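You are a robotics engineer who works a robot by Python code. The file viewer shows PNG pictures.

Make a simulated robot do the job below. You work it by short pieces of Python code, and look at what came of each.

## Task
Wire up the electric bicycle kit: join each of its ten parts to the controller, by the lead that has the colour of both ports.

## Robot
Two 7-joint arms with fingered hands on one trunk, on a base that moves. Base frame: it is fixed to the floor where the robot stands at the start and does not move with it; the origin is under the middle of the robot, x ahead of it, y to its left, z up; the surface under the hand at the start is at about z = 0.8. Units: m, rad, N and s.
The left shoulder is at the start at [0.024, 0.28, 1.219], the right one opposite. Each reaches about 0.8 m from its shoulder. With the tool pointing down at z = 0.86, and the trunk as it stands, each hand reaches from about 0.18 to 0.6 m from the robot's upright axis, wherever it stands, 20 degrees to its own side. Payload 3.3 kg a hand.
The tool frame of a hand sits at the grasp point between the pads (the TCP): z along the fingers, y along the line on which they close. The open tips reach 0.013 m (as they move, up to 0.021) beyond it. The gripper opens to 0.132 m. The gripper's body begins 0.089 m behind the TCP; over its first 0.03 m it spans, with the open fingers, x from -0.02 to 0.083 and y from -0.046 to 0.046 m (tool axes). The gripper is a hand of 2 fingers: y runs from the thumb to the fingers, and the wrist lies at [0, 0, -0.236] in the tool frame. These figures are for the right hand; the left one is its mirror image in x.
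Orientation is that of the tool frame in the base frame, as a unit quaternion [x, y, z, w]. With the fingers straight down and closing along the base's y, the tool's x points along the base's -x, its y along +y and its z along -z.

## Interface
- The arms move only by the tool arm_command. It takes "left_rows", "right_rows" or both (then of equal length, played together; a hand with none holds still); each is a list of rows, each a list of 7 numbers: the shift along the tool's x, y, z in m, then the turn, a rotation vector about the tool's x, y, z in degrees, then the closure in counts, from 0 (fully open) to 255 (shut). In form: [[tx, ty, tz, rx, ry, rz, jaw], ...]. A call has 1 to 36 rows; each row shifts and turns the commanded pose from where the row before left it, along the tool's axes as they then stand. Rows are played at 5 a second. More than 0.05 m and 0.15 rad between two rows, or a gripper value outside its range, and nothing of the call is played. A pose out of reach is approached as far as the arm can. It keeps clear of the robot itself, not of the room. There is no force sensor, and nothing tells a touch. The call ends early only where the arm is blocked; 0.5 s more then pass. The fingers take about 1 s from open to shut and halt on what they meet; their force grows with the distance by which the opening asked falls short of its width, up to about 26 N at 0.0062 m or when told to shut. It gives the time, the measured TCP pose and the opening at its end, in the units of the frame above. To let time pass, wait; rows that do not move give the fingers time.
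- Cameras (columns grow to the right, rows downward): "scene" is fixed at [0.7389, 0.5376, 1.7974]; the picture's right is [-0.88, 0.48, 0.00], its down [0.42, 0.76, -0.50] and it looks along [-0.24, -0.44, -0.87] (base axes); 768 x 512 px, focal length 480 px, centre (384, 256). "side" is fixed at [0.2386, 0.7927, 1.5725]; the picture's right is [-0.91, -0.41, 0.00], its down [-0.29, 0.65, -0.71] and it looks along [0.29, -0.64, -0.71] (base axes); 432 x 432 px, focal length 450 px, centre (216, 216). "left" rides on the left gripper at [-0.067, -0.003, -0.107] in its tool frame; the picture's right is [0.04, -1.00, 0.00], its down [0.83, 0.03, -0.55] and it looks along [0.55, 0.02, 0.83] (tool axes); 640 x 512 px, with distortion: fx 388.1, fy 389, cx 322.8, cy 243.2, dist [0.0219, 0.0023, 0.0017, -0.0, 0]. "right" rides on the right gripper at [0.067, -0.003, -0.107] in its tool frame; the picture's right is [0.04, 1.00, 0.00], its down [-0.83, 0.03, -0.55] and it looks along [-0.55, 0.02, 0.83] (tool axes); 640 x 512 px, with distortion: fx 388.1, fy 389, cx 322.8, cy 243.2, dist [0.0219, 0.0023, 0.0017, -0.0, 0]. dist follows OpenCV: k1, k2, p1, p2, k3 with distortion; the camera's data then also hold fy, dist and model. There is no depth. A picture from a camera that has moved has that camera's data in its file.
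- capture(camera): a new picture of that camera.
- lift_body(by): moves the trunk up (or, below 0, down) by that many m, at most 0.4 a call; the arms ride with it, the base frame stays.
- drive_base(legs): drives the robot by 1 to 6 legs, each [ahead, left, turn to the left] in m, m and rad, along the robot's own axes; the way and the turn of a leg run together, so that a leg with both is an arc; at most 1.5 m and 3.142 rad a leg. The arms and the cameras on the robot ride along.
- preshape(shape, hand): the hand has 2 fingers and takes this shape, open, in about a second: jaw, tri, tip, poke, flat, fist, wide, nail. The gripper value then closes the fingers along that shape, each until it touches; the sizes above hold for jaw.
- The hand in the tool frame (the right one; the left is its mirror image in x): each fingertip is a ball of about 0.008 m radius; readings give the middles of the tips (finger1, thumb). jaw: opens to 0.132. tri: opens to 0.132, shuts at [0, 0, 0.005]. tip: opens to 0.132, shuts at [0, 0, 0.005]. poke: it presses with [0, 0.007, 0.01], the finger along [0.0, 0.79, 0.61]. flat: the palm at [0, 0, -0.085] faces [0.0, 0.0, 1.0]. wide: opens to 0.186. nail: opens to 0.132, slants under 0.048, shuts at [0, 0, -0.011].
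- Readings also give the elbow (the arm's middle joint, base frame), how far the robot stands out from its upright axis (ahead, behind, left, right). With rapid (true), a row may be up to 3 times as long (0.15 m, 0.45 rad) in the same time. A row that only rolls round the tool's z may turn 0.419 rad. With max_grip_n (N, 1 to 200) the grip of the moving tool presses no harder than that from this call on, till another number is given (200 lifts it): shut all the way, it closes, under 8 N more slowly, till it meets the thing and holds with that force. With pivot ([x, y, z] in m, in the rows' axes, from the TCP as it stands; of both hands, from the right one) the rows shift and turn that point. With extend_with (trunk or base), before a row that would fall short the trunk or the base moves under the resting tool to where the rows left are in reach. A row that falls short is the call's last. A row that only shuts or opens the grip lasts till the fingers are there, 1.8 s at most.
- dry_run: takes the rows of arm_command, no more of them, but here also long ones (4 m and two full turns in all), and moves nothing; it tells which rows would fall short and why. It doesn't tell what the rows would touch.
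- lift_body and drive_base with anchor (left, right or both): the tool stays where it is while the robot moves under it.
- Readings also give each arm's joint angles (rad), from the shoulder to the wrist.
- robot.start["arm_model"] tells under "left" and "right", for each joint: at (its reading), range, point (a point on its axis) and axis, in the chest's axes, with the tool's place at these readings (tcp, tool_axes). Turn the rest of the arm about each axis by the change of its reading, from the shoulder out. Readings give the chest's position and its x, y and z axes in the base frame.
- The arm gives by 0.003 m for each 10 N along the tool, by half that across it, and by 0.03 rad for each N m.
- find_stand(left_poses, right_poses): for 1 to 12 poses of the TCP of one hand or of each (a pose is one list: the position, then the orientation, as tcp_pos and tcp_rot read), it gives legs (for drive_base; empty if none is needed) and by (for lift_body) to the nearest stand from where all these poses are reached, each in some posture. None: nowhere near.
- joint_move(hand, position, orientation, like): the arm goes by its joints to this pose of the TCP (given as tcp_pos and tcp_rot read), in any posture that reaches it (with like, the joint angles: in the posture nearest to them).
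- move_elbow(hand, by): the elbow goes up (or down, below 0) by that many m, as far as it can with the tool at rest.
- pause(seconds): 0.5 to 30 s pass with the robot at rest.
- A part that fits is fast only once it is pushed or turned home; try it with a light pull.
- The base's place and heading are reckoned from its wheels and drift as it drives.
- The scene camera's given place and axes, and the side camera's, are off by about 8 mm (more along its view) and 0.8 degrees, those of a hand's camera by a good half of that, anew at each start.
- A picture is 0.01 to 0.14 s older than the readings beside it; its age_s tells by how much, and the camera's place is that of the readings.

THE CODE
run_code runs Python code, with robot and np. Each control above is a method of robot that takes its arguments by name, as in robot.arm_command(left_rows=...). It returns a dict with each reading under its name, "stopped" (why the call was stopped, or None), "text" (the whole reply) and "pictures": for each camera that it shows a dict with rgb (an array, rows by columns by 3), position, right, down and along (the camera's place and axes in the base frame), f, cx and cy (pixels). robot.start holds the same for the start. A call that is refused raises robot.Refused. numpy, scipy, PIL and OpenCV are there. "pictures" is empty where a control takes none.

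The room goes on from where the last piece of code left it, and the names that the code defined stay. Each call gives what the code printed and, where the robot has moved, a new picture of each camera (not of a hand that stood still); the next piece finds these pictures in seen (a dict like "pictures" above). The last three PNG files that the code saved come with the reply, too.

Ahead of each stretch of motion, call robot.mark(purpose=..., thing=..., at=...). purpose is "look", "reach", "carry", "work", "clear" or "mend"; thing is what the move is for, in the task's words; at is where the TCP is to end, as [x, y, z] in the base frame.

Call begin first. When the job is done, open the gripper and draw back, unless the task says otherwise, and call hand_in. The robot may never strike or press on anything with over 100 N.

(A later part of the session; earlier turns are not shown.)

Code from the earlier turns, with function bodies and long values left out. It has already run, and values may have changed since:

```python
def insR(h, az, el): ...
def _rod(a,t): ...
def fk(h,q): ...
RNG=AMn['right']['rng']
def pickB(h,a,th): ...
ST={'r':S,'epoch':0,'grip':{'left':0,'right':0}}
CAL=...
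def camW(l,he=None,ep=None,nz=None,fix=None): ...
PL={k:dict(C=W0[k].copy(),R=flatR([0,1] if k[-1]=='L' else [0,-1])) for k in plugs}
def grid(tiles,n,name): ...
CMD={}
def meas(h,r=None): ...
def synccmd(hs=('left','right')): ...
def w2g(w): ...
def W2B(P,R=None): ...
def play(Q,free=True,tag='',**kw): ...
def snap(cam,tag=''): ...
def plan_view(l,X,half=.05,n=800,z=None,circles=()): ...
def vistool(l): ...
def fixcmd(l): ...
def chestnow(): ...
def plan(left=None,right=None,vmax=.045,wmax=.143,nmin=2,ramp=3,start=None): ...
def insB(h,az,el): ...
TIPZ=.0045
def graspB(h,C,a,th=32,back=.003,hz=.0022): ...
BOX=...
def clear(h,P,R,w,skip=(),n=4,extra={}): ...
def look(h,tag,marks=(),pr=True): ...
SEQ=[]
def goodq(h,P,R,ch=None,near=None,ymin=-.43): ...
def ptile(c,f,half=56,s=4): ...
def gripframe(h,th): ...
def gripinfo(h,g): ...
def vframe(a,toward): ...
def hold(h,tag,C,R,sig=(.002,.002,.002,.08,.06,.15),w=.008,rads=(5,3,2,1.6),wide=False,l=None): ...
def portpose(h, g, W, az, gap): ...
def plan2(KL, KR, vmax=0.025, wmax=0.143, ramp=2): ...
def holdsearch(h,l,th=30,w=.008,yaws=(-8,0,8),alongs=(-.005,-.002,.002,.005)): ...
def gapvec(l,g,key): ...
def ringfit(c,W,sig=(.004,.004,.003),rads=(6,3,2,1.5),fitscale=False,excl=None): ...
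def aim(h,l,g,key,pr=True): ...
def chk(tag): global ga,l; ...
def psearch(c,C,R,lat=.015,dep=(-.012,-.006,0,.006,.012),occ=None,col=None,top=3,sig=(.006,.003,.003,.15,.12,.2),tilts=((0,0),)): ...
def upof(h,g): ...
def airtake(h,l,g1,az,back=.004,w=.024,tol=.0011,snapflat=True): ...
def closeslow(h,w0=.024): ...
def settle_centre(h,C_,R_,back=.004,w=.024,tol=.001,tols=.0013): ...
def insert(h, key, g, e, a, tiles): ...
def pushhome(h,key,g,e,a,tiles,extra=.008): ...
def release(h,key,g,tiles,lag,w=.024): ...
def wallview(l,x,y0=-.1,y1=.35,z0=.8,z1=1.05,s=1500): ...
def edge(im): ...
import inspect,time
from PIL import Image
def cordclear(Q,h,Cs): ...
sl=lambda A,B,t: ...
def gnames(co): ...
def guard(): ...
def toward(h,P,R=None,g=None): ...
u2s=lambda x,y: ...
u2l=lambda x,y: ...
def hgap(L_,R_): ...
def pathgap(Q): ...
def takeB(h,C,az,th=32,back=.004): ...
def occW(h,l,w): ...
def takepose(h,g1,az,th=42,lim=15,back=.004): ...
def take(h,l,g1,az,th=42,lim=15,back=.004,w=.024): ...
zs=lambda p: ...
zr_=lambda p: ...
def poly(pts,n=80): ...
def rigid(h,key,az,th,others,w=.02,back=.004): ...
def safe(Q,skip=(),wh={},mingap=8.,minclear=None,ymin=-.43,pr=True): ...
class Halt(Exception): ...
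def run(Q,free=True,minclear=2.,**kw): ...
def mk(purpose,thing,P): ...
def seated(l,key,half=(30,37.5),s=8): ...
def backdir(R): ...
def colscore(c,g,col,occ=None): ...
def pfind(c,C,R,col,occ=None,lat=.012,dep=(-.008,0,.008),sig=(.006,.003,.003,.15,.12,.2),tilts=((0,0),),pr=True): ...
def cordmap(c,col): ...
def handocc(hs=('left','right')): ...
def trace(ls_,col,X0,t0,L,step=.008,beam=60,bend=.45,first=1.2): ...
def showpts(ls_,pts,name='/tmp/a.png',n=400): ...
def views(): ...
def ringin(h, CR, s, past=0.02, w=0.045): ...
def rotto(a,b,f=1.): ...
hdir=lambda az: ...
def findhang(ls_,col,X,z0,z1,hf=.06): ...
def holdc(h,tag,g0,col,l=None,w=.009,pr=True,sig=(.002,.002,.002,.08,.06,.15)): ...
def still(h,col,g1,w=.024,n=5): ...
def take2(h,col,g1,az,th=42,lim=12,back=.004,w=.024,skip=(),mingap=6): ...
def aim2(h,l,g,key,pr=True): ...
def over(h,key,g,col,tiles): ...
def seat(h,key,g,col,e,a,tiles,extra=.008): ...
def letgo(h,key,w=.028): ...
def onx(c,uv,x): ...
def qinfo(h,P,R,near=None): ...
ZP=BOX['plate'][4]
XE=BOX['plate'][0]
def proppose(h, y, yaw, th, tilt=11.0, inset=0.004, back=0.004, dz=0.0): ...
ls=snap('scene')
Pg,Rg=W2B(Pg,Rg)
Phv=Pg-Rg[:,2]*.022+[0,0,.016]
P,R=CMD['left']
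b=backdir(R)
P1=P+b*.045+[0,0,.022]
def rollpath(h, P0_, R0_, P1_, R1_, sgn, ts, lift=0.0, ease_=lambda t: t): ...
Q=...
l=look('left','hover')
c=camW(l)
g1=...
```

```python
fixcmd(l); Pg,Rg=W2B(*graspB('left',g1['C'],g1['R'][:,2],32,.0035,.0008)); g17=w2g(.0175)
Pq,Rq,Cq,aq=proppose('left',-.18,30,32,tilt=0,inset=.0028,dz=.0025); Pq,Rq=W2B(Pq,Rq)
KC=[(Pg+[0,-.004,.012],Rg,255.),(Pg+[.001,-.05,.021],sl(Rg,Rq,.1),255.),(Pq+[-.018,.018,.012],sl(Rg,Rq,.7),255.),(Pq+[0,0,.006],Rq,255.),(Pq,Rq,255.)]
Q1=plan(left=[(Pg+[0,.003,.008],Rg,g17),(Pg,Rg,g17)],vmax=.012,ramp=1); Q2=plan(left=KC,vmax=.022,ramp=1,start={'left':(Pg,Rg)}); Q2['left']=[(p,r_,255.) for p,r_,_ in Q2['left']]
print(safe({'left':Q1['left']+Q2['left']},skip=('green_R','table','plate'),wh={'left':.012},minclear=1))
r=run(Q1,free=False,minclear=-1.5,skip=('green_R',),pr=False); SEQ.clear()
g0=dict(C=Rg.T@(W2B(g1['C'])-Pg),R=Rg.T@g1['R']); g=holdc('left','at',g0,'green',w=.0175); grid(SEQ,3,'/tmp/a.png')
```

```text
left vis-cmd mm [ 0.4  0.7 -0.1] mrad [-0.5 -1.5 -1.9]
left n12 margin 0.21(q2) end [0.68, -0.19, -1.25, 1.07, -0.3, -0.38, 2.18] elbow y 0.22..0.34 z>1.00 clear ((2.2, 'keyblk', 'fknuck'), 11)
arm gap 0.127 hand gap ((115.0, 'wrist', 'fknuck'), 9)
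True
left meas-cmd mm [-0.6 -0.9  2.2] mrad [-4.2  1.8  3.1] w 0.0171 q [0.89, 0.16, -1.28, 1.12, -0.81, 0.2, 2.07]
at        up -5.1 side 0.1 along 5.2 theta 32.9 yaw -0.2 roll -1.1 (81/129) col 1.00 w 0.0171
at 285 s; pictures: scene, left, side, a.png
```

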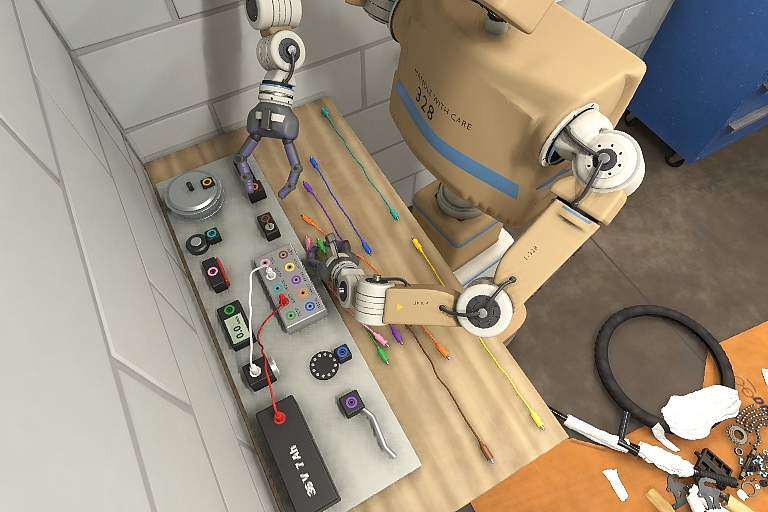

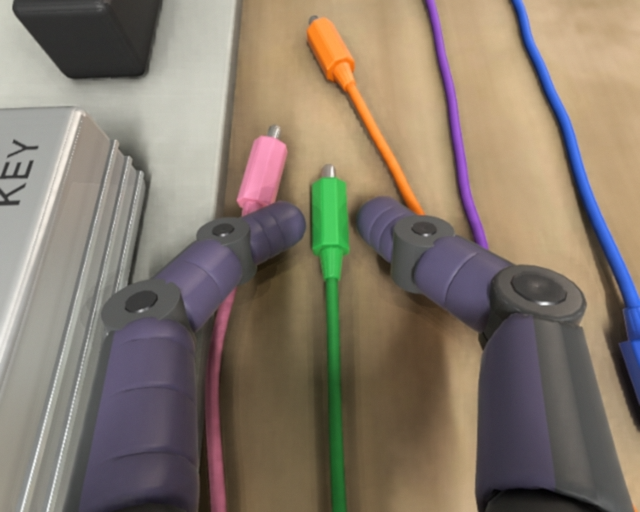

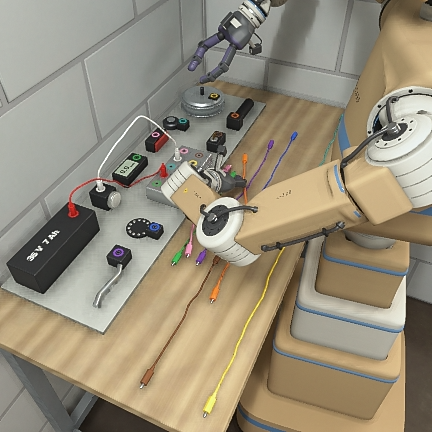

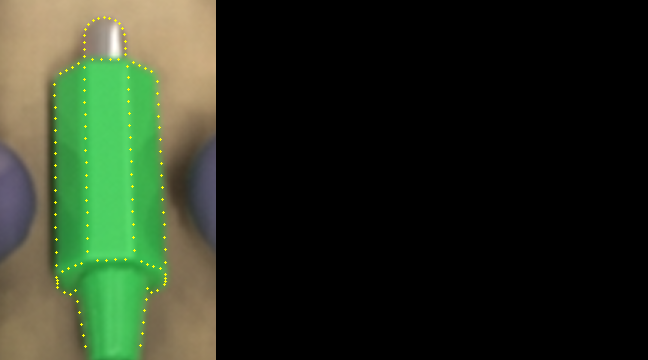

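```python
Pg2=Pg+[0,0,-.0026]; r=play({'left':[(Pg2,Rg,g17),(Pg2,Rg,w2g(.014)),(Pg2,Rg,255.)]},free=False); Pm,Rm=meas('left'); print('ball z',round((Pm+Rm[:,2]*TIPZ)[2],4),r['left_fingertips'])
l0=snap('left','shut')
mk('carry','green lead',Pq); r=run(plan(left=KC,vmax=.022,ramp=1),free=False,skip=('green_R','table','plate'),wh={'left':.012},minclear=1,pr=False); PL['green_R']['gone']=True; PL['green_L']['gone']=True
l=look('left','propped'); SEQ.clear(); g0=dict(C=np.array([0,0,TIPZ])+gripframe('left',32)@[-.002,0,.004],R=gripframe('left',32)); g=holdc('left','shut',g0,'green',l=l0); g=holdc('left','propped',g,'green',l=l); grid(SEQ,3,'/tmp/a.png')
P,R=vistool(l); print(np.round(P+R@g['C'],4),np.round(Cq,4))
```

```text
left meas-cmd mm [-1.3 -2.3  3.6] mrad [-5.5  5.5  1.1] w 0.0151 q [0.89, 0.15, -1.28, 1.11, -0.81, 0.21, 2.06]
ball z 0.8086 [[-0.0006, 0.0083, 0.0019], [0.0001, -0.0133, 0.0026]]
left meas-cmd mm [-1.2 -1.1  3.3] mrad [-7.4  0.4 -3.3] w 0.0109 q [0.76, -0.17, -1.4, 1.11, -0.26, -0.37, 2.34]
left marks ['p_brown'] [] err 0.01 nz [-0.4 -2.   0.4 -0.8  0.  -0.7]
shut      up -3.2 side -1.5 along 3.1 theta 32.0 yaw 3.1 roll -7.0 (65/114) col 0.56 w 0.0109
propped   up -4.6 side -0.7 along 2.3 theta 31.6 yaw 1.2 roll -19.1 (63/100) col 0.52 w 0.0109
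[ 0.6207 -0.1838  0.8185] [ 0.6233 -0.1835  0.8189]
at 289 s; pictures: scene, left, side, a.png
```

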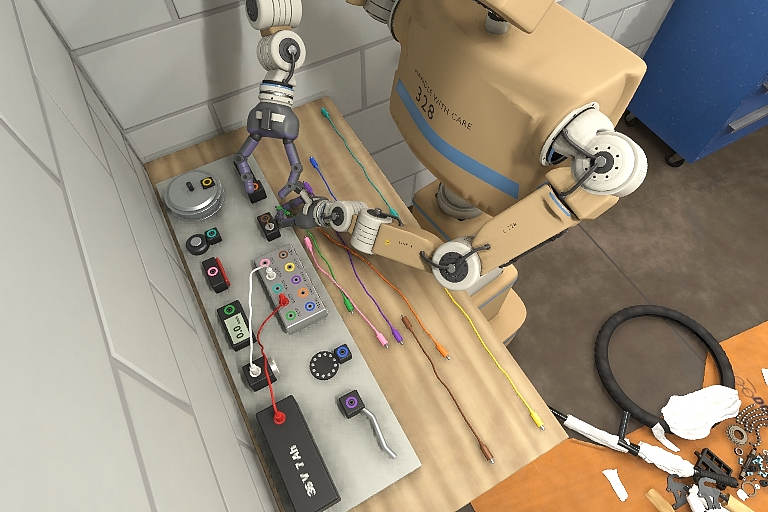

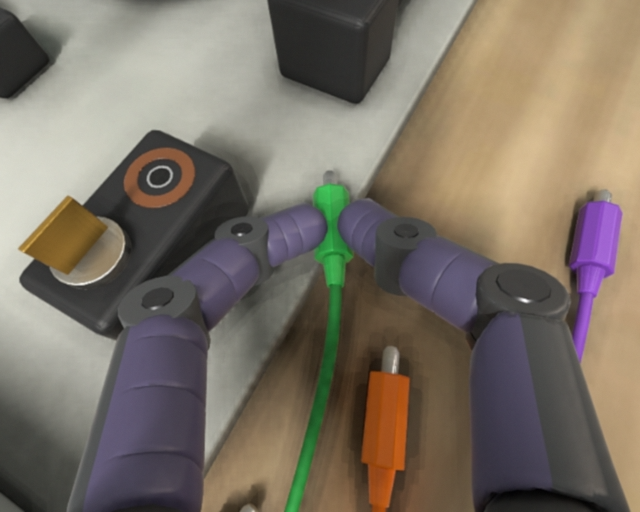

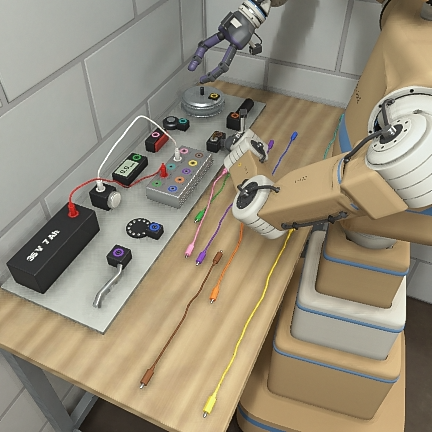

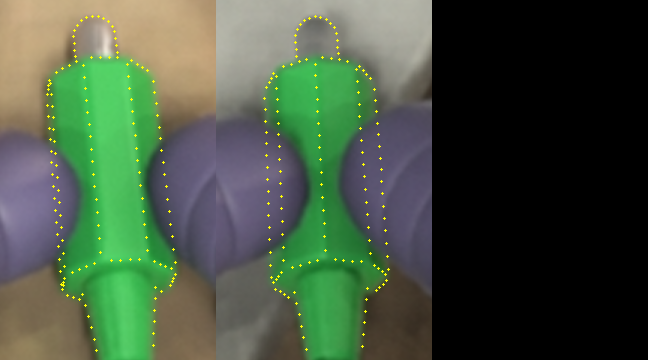

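```python
P,R=CMD['left']; P=P+[.003,0,-.0022]; r=play({'left':[(P,R,255.),(P,R,w2g(.008)),(P,R,w2g(.013)),(P,R,w2g(.019))]},free=False)
l=look('left','lying'); c=camW(l); P,R=vistool(l); C=P+R@g['C']; C[2]=ZP+.00625
g1=pfind(c,C,vframe(aq,[0,0,1.]),'green',occ=occW('left',l,.019),lat=.005,dep=(0,),sig=(.001,.003,.003,.15,.05,.2)); grid([ptile(c,g1,60,5)],1,'/tmp/a.png')
```

```text
left meas-cmd mm [-1.  -1.7  3.2] mrad [-8.2 -2.1  4.8] w 0.0187 q [0.77, -0.18, -1.42, 1.09, -0.23, -0.35, 2.37]
left marks ['p_brown'] [] err 0.0 nz [-0.2 -0.4  0.  -0.2  0.1 -0.2]
green C [ 0.6243 -0.1843  0.8168] axis [ 0.52 -0.86  0.01] 90/136 col 1.00
at 290 s; pictures: scene, left, side, a.png
```

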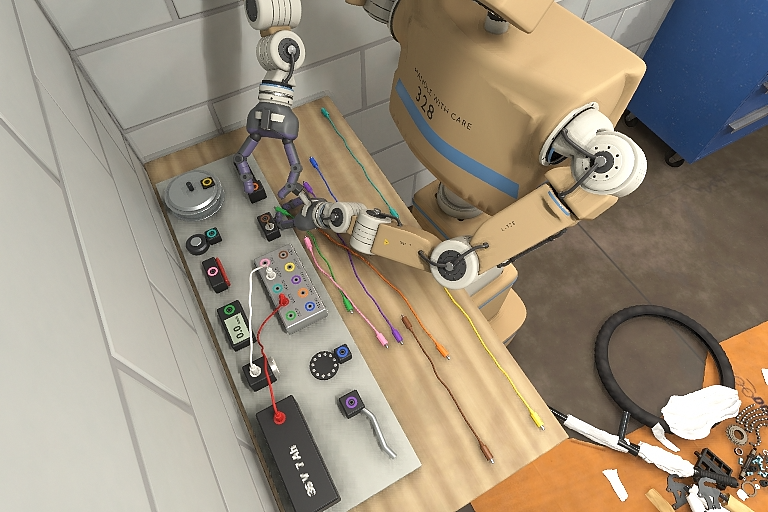

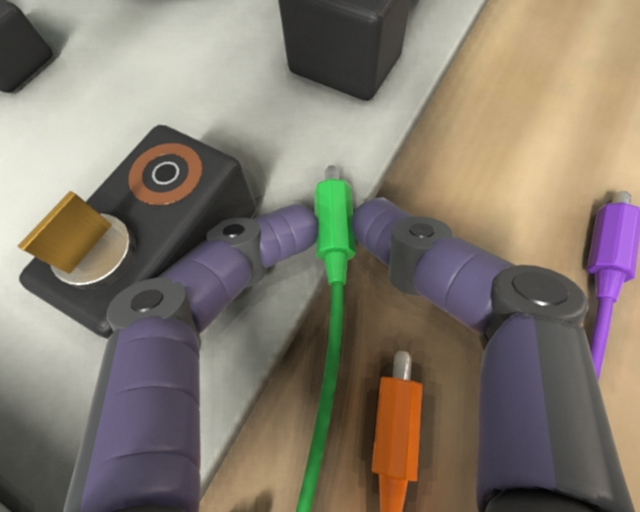

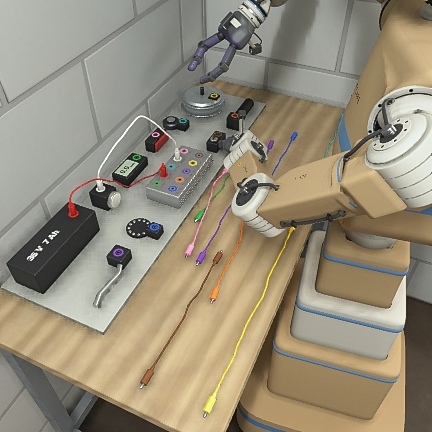

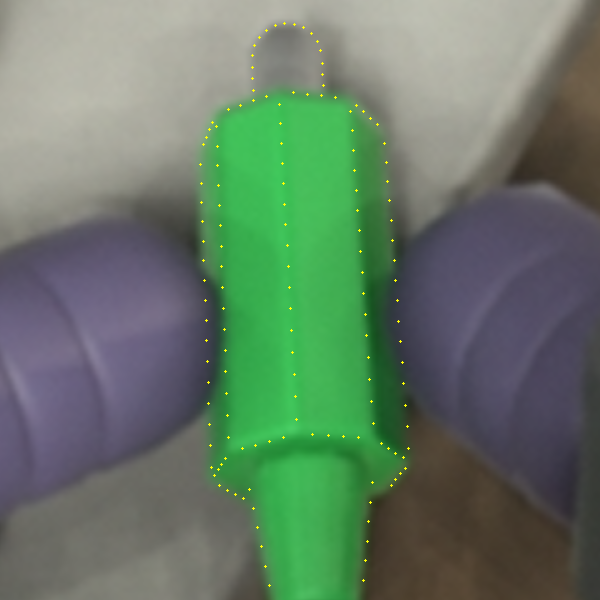

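```python
def regripose(h,g1,th,tilt,back=.004):
    a=g1['R'][:,2].copy(); a[2]=0; a/=np.linalg.norm(a); R=pickB(h,a,th)
    for sg in(1,-1):
        R2=_rod(a,sg*np.radians(tilt))@R; yv=R2[:,1]*np.sign(R2[0,1])
        if yv[2]>=0: break
    return g1['C']-a*back-R2[:,2]*TIPZ,R2
l=look('left','lying'); c=camW(l); g1=pfind(c,g1['C'],g1['R'],'green',occ=occW('left',l,.019),lat=.004,dep=(0,),sig=(.001,.003,.003,.15,.05,.2)); P,R=vistool(l)
gt=dict(C=R.T@(g1['C']-P),R=R.T@g1['R'],good=0,n=0); print(gripinfo('left',gt)); grid([ptile(c,g1,60,4)],1,'/tmp/a.png')
g1['C'][2]=ZP+.0064
for tilt in(8,10,12):
    Pt,Rt=regripose('left',g1,32,tilt); print(tilt,clear('left',Pt,Rt,.018,n=4),[np.round(Pt+Rt@[0,s*.0165,TIPZ],4) for s in(1,-1)])
```

```text
left marks ['p_brown'] [] err 0.0 nz [-0.2 -0.4 -0.  -0.2  0.1 -0.2]
green C [ 0.6243 -0.1843  0.8163] axis [ 0.49 -0.87  0.02] 81/131 col 1.00
up -3.0 side -0.8 along 3.0 theta 32.7 yaw -0.5 roll -13.2 (0/0)
8 [(0.5, 'keyblk', 'fknuck'), (0.7, 'plate', 'fball'), (5.6, 'table', 'tnail'), (16.5, 'key', 'flink')] [array([ 0.6365, -0.1727,  0.8189]), array([ 0.6081, -0.1889,  0.8143])]
10 [(1.0, 'keyblk', 'fknuck'), (1.3, 'plate', 'fball'), (4.9, 'table', 'tnail'), (17.0, 'orange_R.pin', 'tknuck')] [array([ 0.6364, -0.1728,  0.8195]), array([ 0.6082, -0.1888,  0.8137])]
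12 [(1.5, 'keyblk', 'fknuck'), (1.8, 'plate', 'fball'), (4.3, 'table', 'tnail'), (16.6, 'orange_R.pin', 'tknuck')] [array([ 0.6363, -0.1728,  0.82  ]), array([ 0.6083, -0.1888,  0.8132])]
at 292 s; pictures: a.png
```

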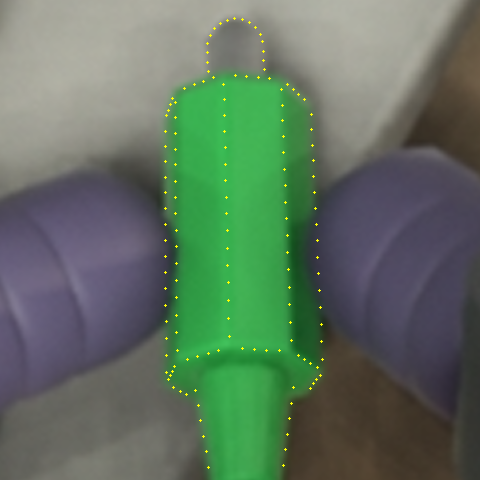

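```python
fixcmd(l); Pt,Rt=W2B(*regripose('left',g1,32,11)); Pt=Pt+[-.0006,0,0]; P,R=CMD['left']; gc=w2g(.0175)
mk('reach','green lead',Pt); r=play({'left':[((P+Pt)/2+[0,0,.0007],sl(R,Rt,.5),gc),(Pt,Rt,gc)]},free=False); print(r['left_fingertips']); SEQ.clear()
g=holdc('left','around',dict(C=Rt.T@(W2B(g1['C'])-Pt),R=Rt.T@g1['R']),'green',w=.0175); Pm,Rm=meas('left'); print('ball z',round((Pm+Rm[:,2]*TIPZ)[2],4)); grid(SEQ,3,'/tmp/a.png')
```

```text
left vis-cmd mm [-0.9 -1.2  2.6] mrad [-6.6 -1.3  0.2]
left meas-cmd mm [-0.6 -1.7  1.8] mrad [-1.7 -3.8  0.8] w 0.0162 q [0.8, -0.18, -1.58, 1.13, -0.07, -0.46, 2.27]
[[0.0001, 0.0126, 0.004], [0.0001, -0.0129, 0.0031]]
around    up -0.2 side -0.1 along 3.3 theta 32.5 yaw -2.3 roll 2.3 (99/144) col 1.00 w 0.0162
ball z 0.8184
at 293 s; pictures: scene, left, side, a.png
```

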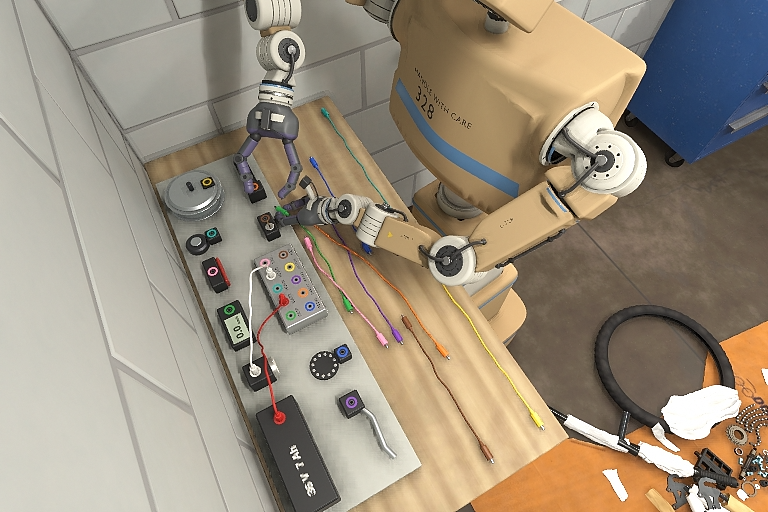

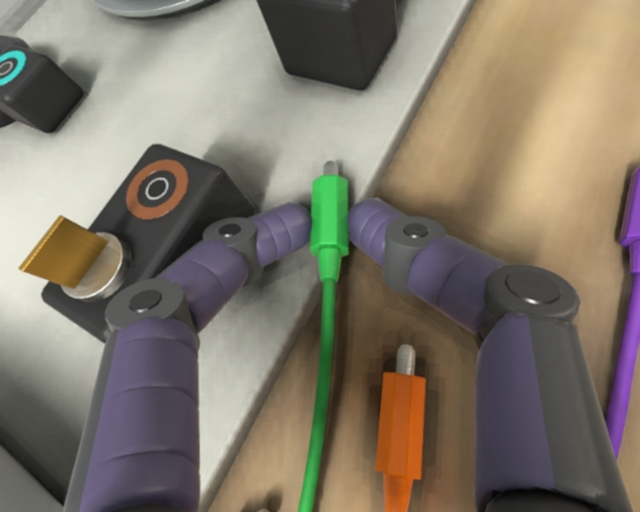

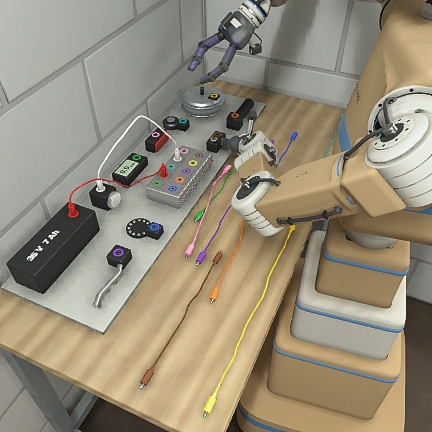

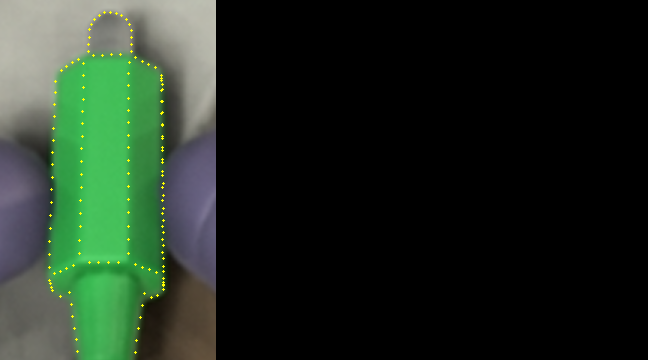

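```python
P,R=CMD['left']; r=play({'left':[(P,R,w2g(.011)),(P,R,255.)]},free=False); g=holdc('left','shut',g,'green'); print(r['left_fingertips'])
if abs(upof('left',g))<.002:
    mk('carry','green lead',[.6,.12,1.19]); r=play({'left':[(P+[-.002,.001,.006],R,255.),(P+[-.008,.008,.018],R,255.)]},free=False); g=holdc('left','lifted',g,'green')
grid(SEQ,3,'/tmp/a.png'); ls=snap('scene'); Image.fromarray(plan_view(ls,(.58,.08),half=.2,n=800)).save('/tmp/b.png')
```

```text
left meas-cmd mm [ 0.6 -1.6  0.4] mrad [-1.7 -3.8  0.8] w 0.0156 q [0.8, -0.18, -1.58, 1.13, -0.06, -0.46, 2.27]
shut      up 0.5 side 0.7 along 2.1 theta 32.6 yaw -1.7 roll 2.3 (87/122) col 0.92 w 0.0156
[[0.0002, 0.0121, 0.0026], [-0.0002, -0.0111, 0.0026]]
left meas-cmd mm [-0.7  1.6 -3.2] mrad [ 4.8 -0.1 -1.3] w 0.0146 q [0.8, -0.12, -1.56, 1.27, -0.1, -0.55, 2.28]
lifted    up 0.4 side -0.2 along 2.7 theta 32.5 yaw -0.7 roll 1.2 (85/115) col 1.00 w 0.0146
at 298 s; pictures: scene, left, side, a.png, b.png
```

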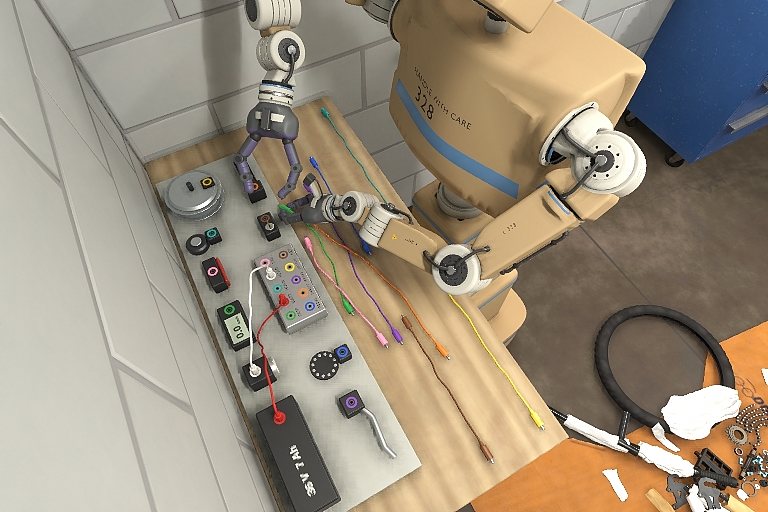

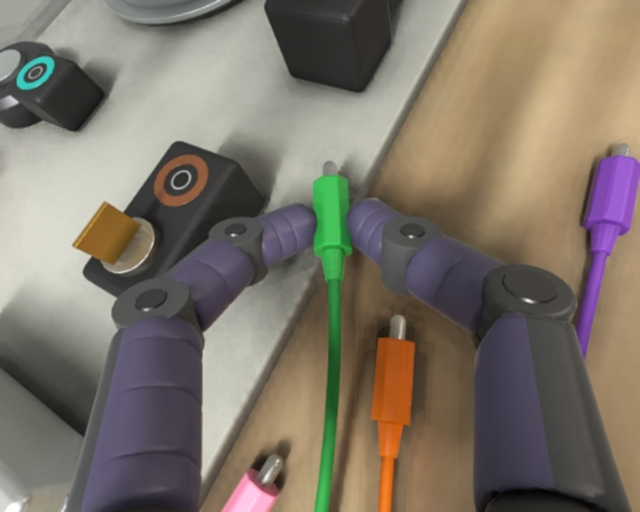

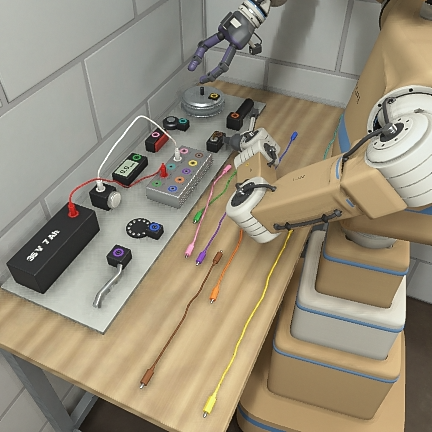

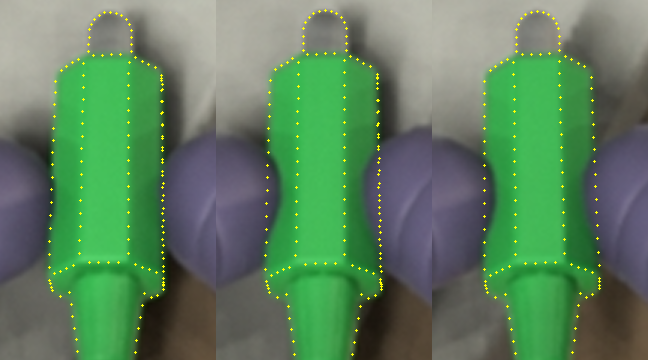

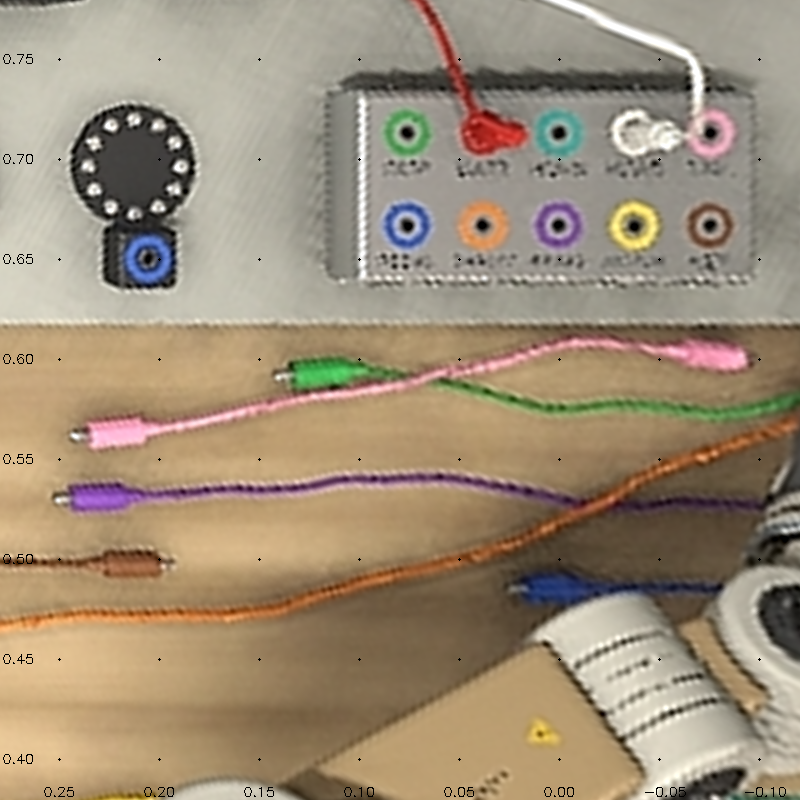

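```python
synccmd(('left',)); P,R=CMD['left']; Pr,Rr=CMD['right']; RL=insR('left',-65,18); PLh=np.array([.59,.115,1.19]); rel=PLh+RL@(g['C']-g['R'][:,2]*.021); A=rel-[0,0,.29]; print(np.round(A,3))
Pa,Ra=takeB('right',A,48,42); Phv=Pa-hdir(48)*.048+[0,0,.006]
KL=[(np.array([.595,-.115,.905]),sl(R,RL,.3),255.),(np.array([.575,-.015,.985]),sl(R,RL,.6),255.),(np.array([.575,.07,1.08]),sl(R,RL,.85),255.),(PLh+[-.003,-.005,-.025],RL,255.),(PLh,RL,255.)]
KR=[(Pr+[.004,0,.004],Rr,w2g(.04)),(Pr+[.012,-.002,.004],Rr,w2g(.03)),(np.array([.665,-.035,1.045]),sl(Rr,Ra,.3),w2g(.024)),(np.array([.60,.015,.955]),sl(Rr,Ra,.8),w2g(.024)),(Phv,Ra,w2g(.024))]
Q=plan2(KL,KR,vmax=.027); PL['pink_L'].update(C=np.array([.5635,.2215,.8063])); mk('carry','green lead',PLh); r=run(Q,wh={'left':.012}); time.sleep(1.)
l=look('right','dangle'); c=camW(l); g1=pfind(c,A,vframe([0,0,-1.],[1,0,0]),'green',occ=occW('right',l,.024),lat=.025,dep=(-.02,-.01,0,.01,.02),tilts=((0,0),(12,0),(-12,0))); ls=snap('scene'); grid([ptile(c,g1,50,4),ptile(camW(ls),g1,25,8)],2,'/tmp/a.png')
```

```text
[0.584 0.127 0.894]
left n23 margin 0.00(q5) end [1.02, 0.48, -0.18, 2.13, -1.47, 0.02, 3.0] elbow y 0.25..0.47 z>1.01 clear ((16.2, 'keyblk', 'fknuck'), 0)
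right n23 margin 0.27(q4) end [1.52, -0.0, -1.81, 2.03, -1.13, -0.87, 1.19] elbow y -0.42..-0.21 z>1.19 clear ((79.2, 'ctrl', 'tnail'), 20)
arm gap 0.121 hand gap ((70.3, 'cam', 'fmid'), 5)
UNSAFE ['left reach', 'left joint limit']
Traceback (most recent call last):
  File "code234", line 5, in <module>
    Q=plan2(KL,KR,vmax=.027); PL['pink_L'].update(C=np.array([.5635,.2215,.8063])); mk('carry','green lead',PLh); r=run(Q,wh={'left':.012}); time.sleep(1.)
                                                                                                                    ~~~^^^^^^^^^^^^^^^^^^^^
  File "code194", line 25, in run
    if not safe(Q,minclear=minclear,**kw): raise Halt('not played')
                                           ^^^^^^^^^^^^^^^^^^^^^^^^
Halt: not played
at 298 s; pictures: none, as the robot has not moved
```

```python
P,R=CMD['left']; Pr,Rr=CMD['right']
for ro in(60,80,100):
    RL=insR('left',-60,22)@_rod(np.array([0,0,1.]),np.radians(ro)); rel=PLh+RL@(g['C']-g['R'][:,2]*.021); A=rel-[0,0,.29]; Pa,Ra=takeB('right',A,48,42); Phv=Pa-hdir(48)*.048+[0,0,.006]
    KL=[(np.array([.595,-.115,.905]),sl(R,RL,.22),255.),(np.array([.57,-.015,.985]),sl(R,RL,.5),255.),(np.array([.575,.07,1.08]),sl(R,RL,.8),255.),(PLh+[-.003,-.005,-.025],RL,255.),(PLh,RL,255.)]
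    KR=[(Pr+[.004,0,.004],Rr,w2g(.04)),(Pr+[.012,-.002,.004],Rr,w2g(.03)),(np.array([.665,-.035,1.045]),sl(Rr,Ra,.3),w2g(.024)),(np.array([.60,.015,.955]),sl(Rr,Ra,.8),w2g(.024)),(Phv,Ra,w2g(.024))]
    Q=plan2(KL,KR,vmax=.027); print(ro,np.round(A,3),np.round(RL[:,0],2))
    if safe(Q,wh={'left':.012}) and ro>=80: break
```

```text
60 [0.591 0.13  0.9  ] [ 0.66  0.6  -0.46]
left n23 margin 0.17(q4) end [1.49, 0.91, -0.99, 2.24, -0.83, 0.04, 2.35] elbow y 0.25..0.52 z>1.02 clear ((16.3, 'keyblk', 'fknuck'), 0)
right n23 margin 0.27(q4) end [1.54, 0.01, -1.8, 2.01, -1.11, -0.84, 1.16] elbow y -0.42..-0.21 z>1.20 clear ((78.8, 'ctrl', 'tnail'), 20)
arm gap 0.116 hand gap ((72.9, 'fnail', 'fknuck'), 11)
80 [0.593 0.129 0.903] [ 0.82  0.55 -0.16]
left n23 margin 0.17(q4) end [1.52, 0.92, -1.03, 2.24, -0.8, 0.04, 2.0] elbow y 0.25..0.52 z>1.02 clear ((16.3, 'keyblk', 'fknuck'), 0)
right n23 margin 0.27(q4) end [1.54, 0.01, -1.8, 2.02, -1.11, -0.83, 1.16] elbow y -0.42..-0.21 z>1.20 clear ((79.6, 'ctrl', 'tnail'), 20)
arm gap 0.116 hand gap ((72.8, 'fnail', 'fknuck'), 11)
at 298 s; pictures: none, as the robot has not moved
```

```python
mk('carry','green lead',PLh); r=run(Q,wh={'left':.012},pr=False); time.sleep(1.); gL=holdc('left','high',g,'green')
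l=look('right','dangle'); c=camW(l); g1=pfind(c,A,vframe([0,0,-1.],[1,0,0]),'green',occ=occW('right',l,.024),lat=.025,dep=(-.02,-.01,0,.01,.02),tilts=((0,0),(12,0),(-12,0))); ls=snap('scene'); grid([ptile(c,g1,50,4),ptile(camW(ls),g1,25,8)],2,'/tmp/a.png')
```

```text
left meas-cmd mm [-0.4  0.4  0.2] mrad [-4.6  3.9  0.3] w 0.0135 q [1.76, 0.96, -1.32, 2.26, -0.63, 0.04, 2.07]
right meas-cmd mm [ 1.6 -2.5  0.6] mrad [-0.3 -6.9  4. ] w 0.0247 q [1.73, -0.05, -1.96, 2.07, -0.98, -0.78, 1.29]
high      up -1.2 side -0.8 along 3.7 theta 40.4 yaw 3.6 roll -0.4 (74/107) col 1.00 w 0.0135
right marks ['c_purple', 'c_orange', 'c_blue', 'c_green', 'p_blue'] [] err 0.28 nz [ 0.2 -0.3 -0.4 -0.7 -0.3  0.9]
green C [0.6051 0.1797 0.9219] axis [-0.03 -0.05 -1.  ] 96/150 col 1.00
at 306 s; pictures: scene, right, left, side, a.png
```

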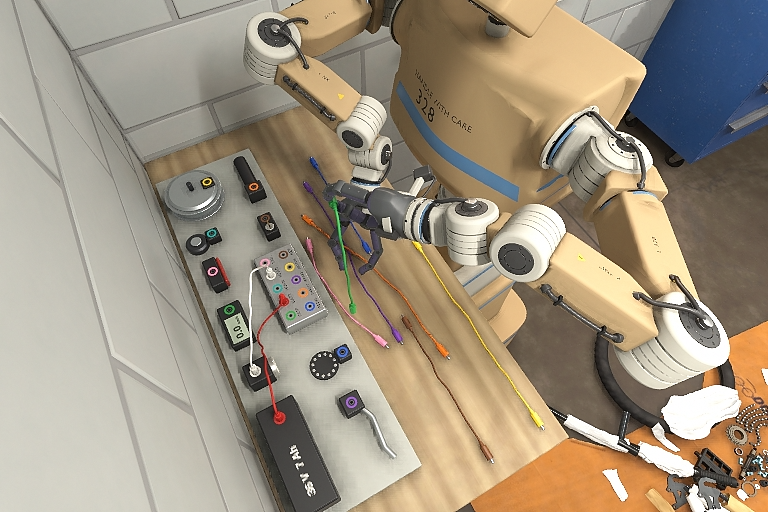

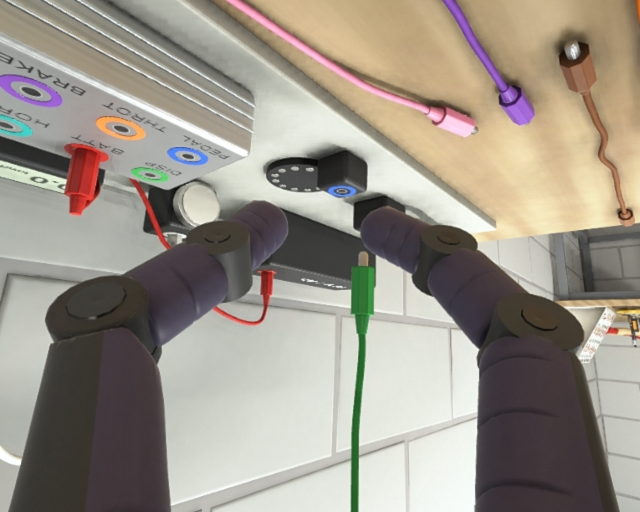

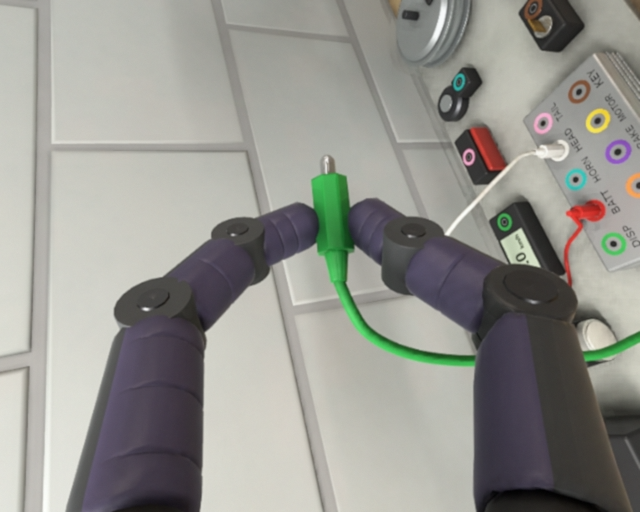

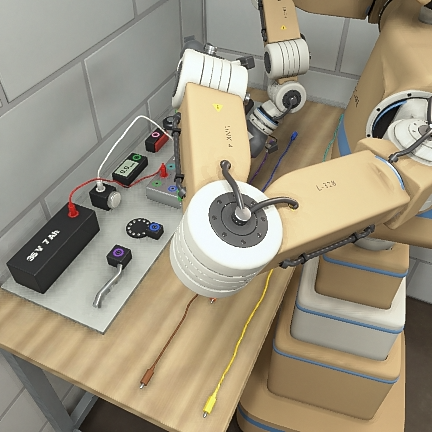

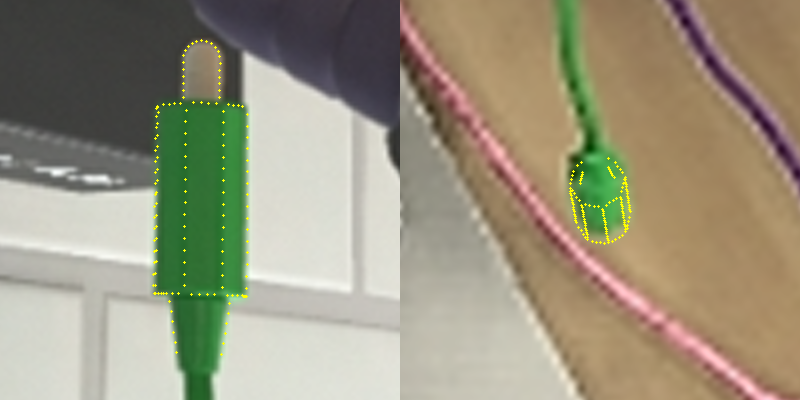

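```python
gL=holdc('left','high',gL,'green'); mk('reach','green lead',g1['C'])
try: gR=take2('right','green',g1,52,th=42)
finally: grid(SEQ,4,'/tmp/a.png')
```

```text
high      up -1.2 side -0.6 along 3.7 theta 46.7 yaw 3.3 roll -0.3 (72/109) col 1.00 w 0.0135
still after 1 [0.6116 0.175  0.9197] [-0.04 -0.05 -1.  ] 119 moved 1.5
right vis-cmd mm [-0.1 -1.3  0.7] mrad [-0.7 -4.5  3.1]
right meas-cmd mm [ 0.5  0.8 -0.6] mrad [-0.2  4.6 -4.9] w 0.0247 q [1.71, -0.18, -1.88, 1.56, -0.85, -0.44, 0.93]
around    up 2.4 side -4.3 along 4.2 theta 38.7 yaw 0.0 roll 0.5 (94/128) col 1.00 w 0.0247
right meas-cmd mm [ 0.5  2.3 -0.2] mrad [ 3.7  2.3 -6.5] w 0.0247 q [1.71, -0.16, -1.88, 1.58, -0.84, -0.44, 0.93]
around    up 0.4 side -1.8 along 4.7 theta 38.8 yaw 0.1 roll -0.2 (104/127) col 1.00 w 0.0247
right meas-cmd mm [ 0.1  2.5 -0.3] mrad [ 1.7  0.6 -4.6] w 0.0164 q [1.71, -0.16, -1.88, 1.57, -0.85, -0.44, 0.93]
shut      up 1.0 side -1.1 along 4.9 theta 37.2 yaw -0.4 roll 0.8 (78/112) col 0.99 w 0.0164
at 317 s; pictures: scene, right, side, a.png
```

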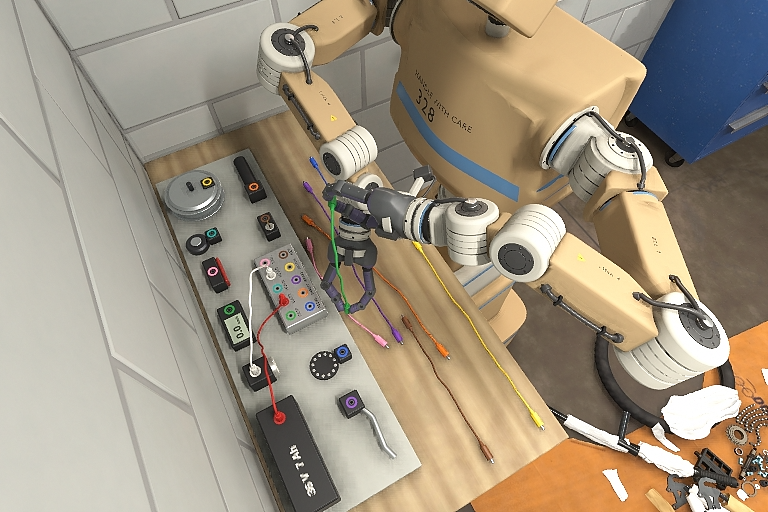

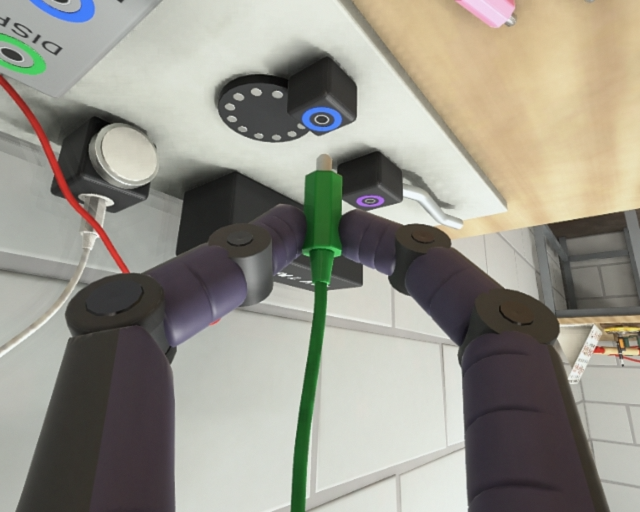

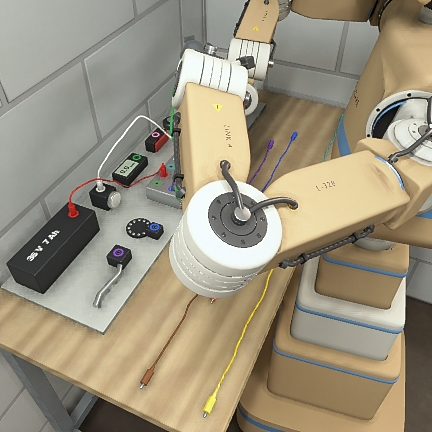

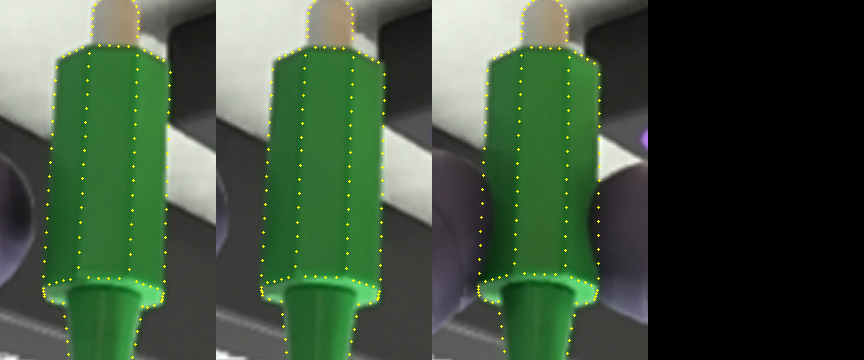

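```python
V=views(); gL=holdc('left','held',gL,'green',l=V[2]); gR=holdc('right','held',gR,'green',l=V[3])
CORD={}; CORD['white']=trace(V[:3],'white',CAL['W']['c_white']+[0,0,.035],[0.1,.1,1.],.345,first=.7); CORD['red']=trace(V[:3],'red',CAL['W']['c_red']+[0,0,.033],[1,0,-.5],.36,first=1.); print(np.round(CORD['white'][::4],3)); print(np.round(CORD['red'][::5],3)); showpts(V[:3],np.vstack(list(CORD.values())),n=500)
```

```text
held      up -0.2 side -0.4 along 3.4 theta 54.5 yaw 2.4 roll -1.8 (72/104) col 1.00 w 0.0136
held      up 0.9 side -1.1 along 4.9 theta 37.2 yaw -0.4 roll 0.9 (77/111) col 0.99 w 0.0164
[[ 0.715 -0.008  0.887]
 [ 0.719  0.004  0.916]
 [ 0.728  0.018  0.943]
 [ 0.736  0.034  0.97 ]
 [ 0.739  0.053  0.995]
 [ 0.725  0.065  1.02 ]
 [ 0.703  0.075  1.041]
 [ 0.689  0.096  1.059]
 [ 0.676  0.118  1.078]
 [ 0.669  0.147  1.084]
 [ 0.689  0.17   1.083]]
[[0.715 0.063 0.885]
 [0.735 0.073 0.853]
 [0.767 0.077 0.829]
 [0.794 0.099 0.813]
 [0.795 0.127 0.836]
 [0.795 0.151 0.867]
 [0.794 0.179 0.895]
 [0.796 0.21  0.92 ]
 [0.803 0.247 0.933]
 [0.806 0.287 0.933]]
at 317 s; pictures: a.png
```

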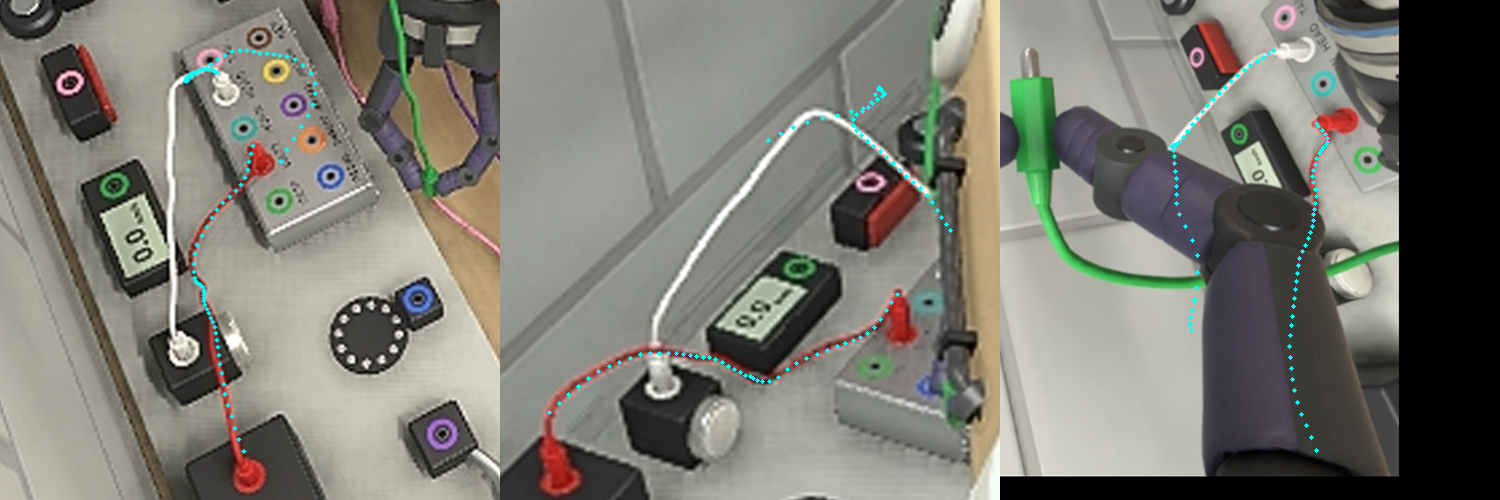

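```python
w2=trace(V[:2],'white',CAL['W']['p_white']+[0,0,.035],[-.1,-.1,1.],.205,first=.6,bend=.3); CORD['white']=np.vstack([CORD['white'][:16],w2[::-1]]); print(np.round(CORD['white'][::4],3)); showpts(V[:2],CORD['white'])
fixcmd(V[3]); PpR,RpR=W2B(*portpose('right',gR,CAL['W']['p_green'],52,.005)); PpL,RpL=W2B(*portpose('left',gL,CAL['W']['c_green'],-40,.005)); P,R=CMD['left']; Pr,Rr=CMD['right']
RLm=insB('left',-48,30)
KL=[(np.array([.605,.145,1.135]),sl(R,RLm,.4),255.),(np.array([.635,.165,1.075]),sl(R,RLm,.85),255.),(np.array([.675,.125,1.055]),RLm,255.),(np.array([.70,.105,1.02]),RpL,255.),(PpL+[-.004,.003,.05],RpL,255.),(PpL,RpL,255.)]
KR=[(np.array([.62,.12,.935]),Rr,255.),(np.array([.65,.025,.985]),sl(Rr,RpR,.4),255.),(np.array([.725,-.045,1.015]),RpR,255.),(np.array([.80,-.025,.985]),RpR,255.),(PpR+[0,-.008,.04],RpR,255.),(PpR,RpR,255.)]
Q=plan2(KL,KR,vmax=.024,wmax=.12); print(safe(Q,wh={'left':.012,'right':.012})); obs=np.vstack([poly(CORD['white']),poly(CORD['red'])]); cordclear(Q,'left',obs); cordclear(Q,'right',obs)
def reliefs(Q,gL,gR): return [np.array([p+r_@(g['C']-g['R'][:,2]*.021) for p,r_,_ in Q[h]]) for h,g in(('left',gL),('right',gR))]
a_,b_=reliefs(Q,gL,gR); print(np.round(np.linalg.norm(a_-b_,axis=1)[::2],3))
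```

```text
[[ 0.715 -0.008  0.887]
 [ 0.719  0.004  0.916]
 [ 0.728  0.018  0.943]
 [ 0.736  0.034  0.97 ]
 [ 0.749  0.065  1.037]
 [ 0.761  0.088  1.018]
 [ 0.772  0.11   0.998]
 [ 0.784  0.131  0.977]
 [ 0.797  0.148  0.953]
 [ 0.809  0.162  0.927]
 [ 0.821  0.175  0.9  ]]
right vis-cmd mm [-0.3  0.9 -0.2] mrad [ 2.8  2.3 -3.9]
left n28 margin 0.28(q4) end [1.11, 0.52, -1.51, 1.66, -0.35, -0.47, -0.26] elbow y 0.43..0.53 z>1.09 clear ((12.9, 'c_red', 'fnail'), 27)
right n28 margin 0.25(q2) end [1.45, 0.16, -1.75, 0.87, -0.68, 0.05, -0.02] elbow y -0.38..-0.17 z>1.17 clear ((22.4, 'disp', 'tnail'), 27)
arm gap 0.037 hand gap ((59.3, 'tnail', 'wrist'), 0)
True
left cord clearance (20.3, 27, 'fnail') end (20.3, 27, 'fnail')
right cord clearance (30.5, 27, 'palm') end (30.5, 27, 'palm')
[0.249 0.231 0.212 0.194 0.176 0.165 0.169 0.179 0.183 0.173 0.166 0.158 0.148 0.138]
at 317 s; pictures: a.png
```

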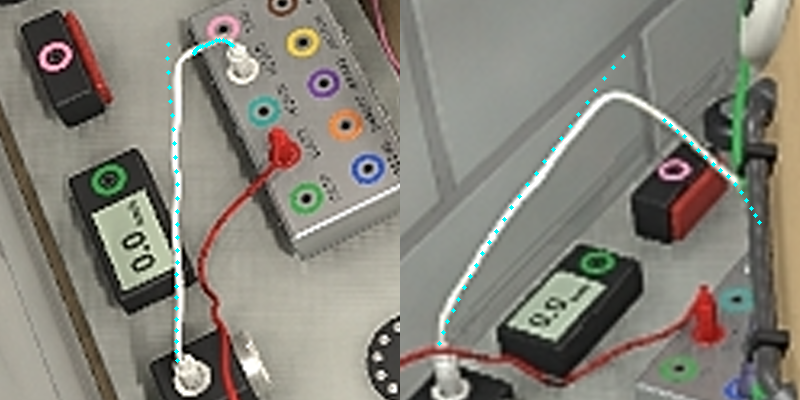

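```python
CORD['white']=np.vstack([CORD['white'][:16],[[.745,.055,.998],[.752,.07,1.012]],CORD['white'][21:]])
mk('carry','green lead',PpR-[0,0,.0145]); r=run(Q,wh={'left':.012,'right':.012},pr=False); SEQ.clear(); tiles=[]
def refit(h,g,col,l):
    best=None
    for dth in(0,-10,10):
        Rk=_rod(np.array([0,1.,0]),np.radians(dth)); k=holdc(h,'x',dict(C=np.array([0,0,TIPZ])+Rk@(g['C']-[0,0,TIPZ]),R=Rk@g['R']),col,l=l,pr=False,sig=(.002,.002,.002,.08,.12,.15)); SEQ.pop()
        if best is None or k['good']>best['good']+3: best=k
    return best
def over(h,key,g,col,tiles):
    l=look(h,'over',pr=False); g=holdc(h,'over',refit(h,g,col,l),col,l=l); e,a=aim(h,l,g,key); tiles.append(g['tile']); return g,e,a,l
gR,eR,aR,lR=over('right','p_green',gR,'green',tiles); gL,eL,aL,lL=over('left','c_green',gL,'green',tiles); grid(tiles,2,'/tmp/a.png')
```

```text
left meas-cmd mm [ 0.2 -0.7  1. ] mrad [ 0.8 -5.   3.6] w 0.0137 q [1.28, 0.52, -1.77, 1.69, -0.22, -0.46, -0.13]
right meas-cmd mm [ 1.2  1.2 -0.8] mrad [-5.3  1.6 -0. ] w 0.0163 q [1.55, 0.15, -2.0, 0.96, -0.53, 0.12, 0.2]
over      up -0.4 side -0.8 along 5.5 theta 39.6 yaw -0.4 roll -1.5 (74/111) col 1.00 w 0.0163
tip-port mm [1.4 0.1 3.2] tilt deg [-1.5 -2.2] ring 98 [-0.2 -0.2  0.2]
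over      up 0.7 side -0.5 along 3.3 theta 55.1 yaw 1.5 roll 0.6 (61/101) col 1.00 w 0.0137
tip-port mm [0.9 1.7 5.5] tilt deg [0.5 1.3] ring 53 [ 0.3 -0.4 -0.1]
at 323 s; pictures: scene, right, left, side, a.png
```

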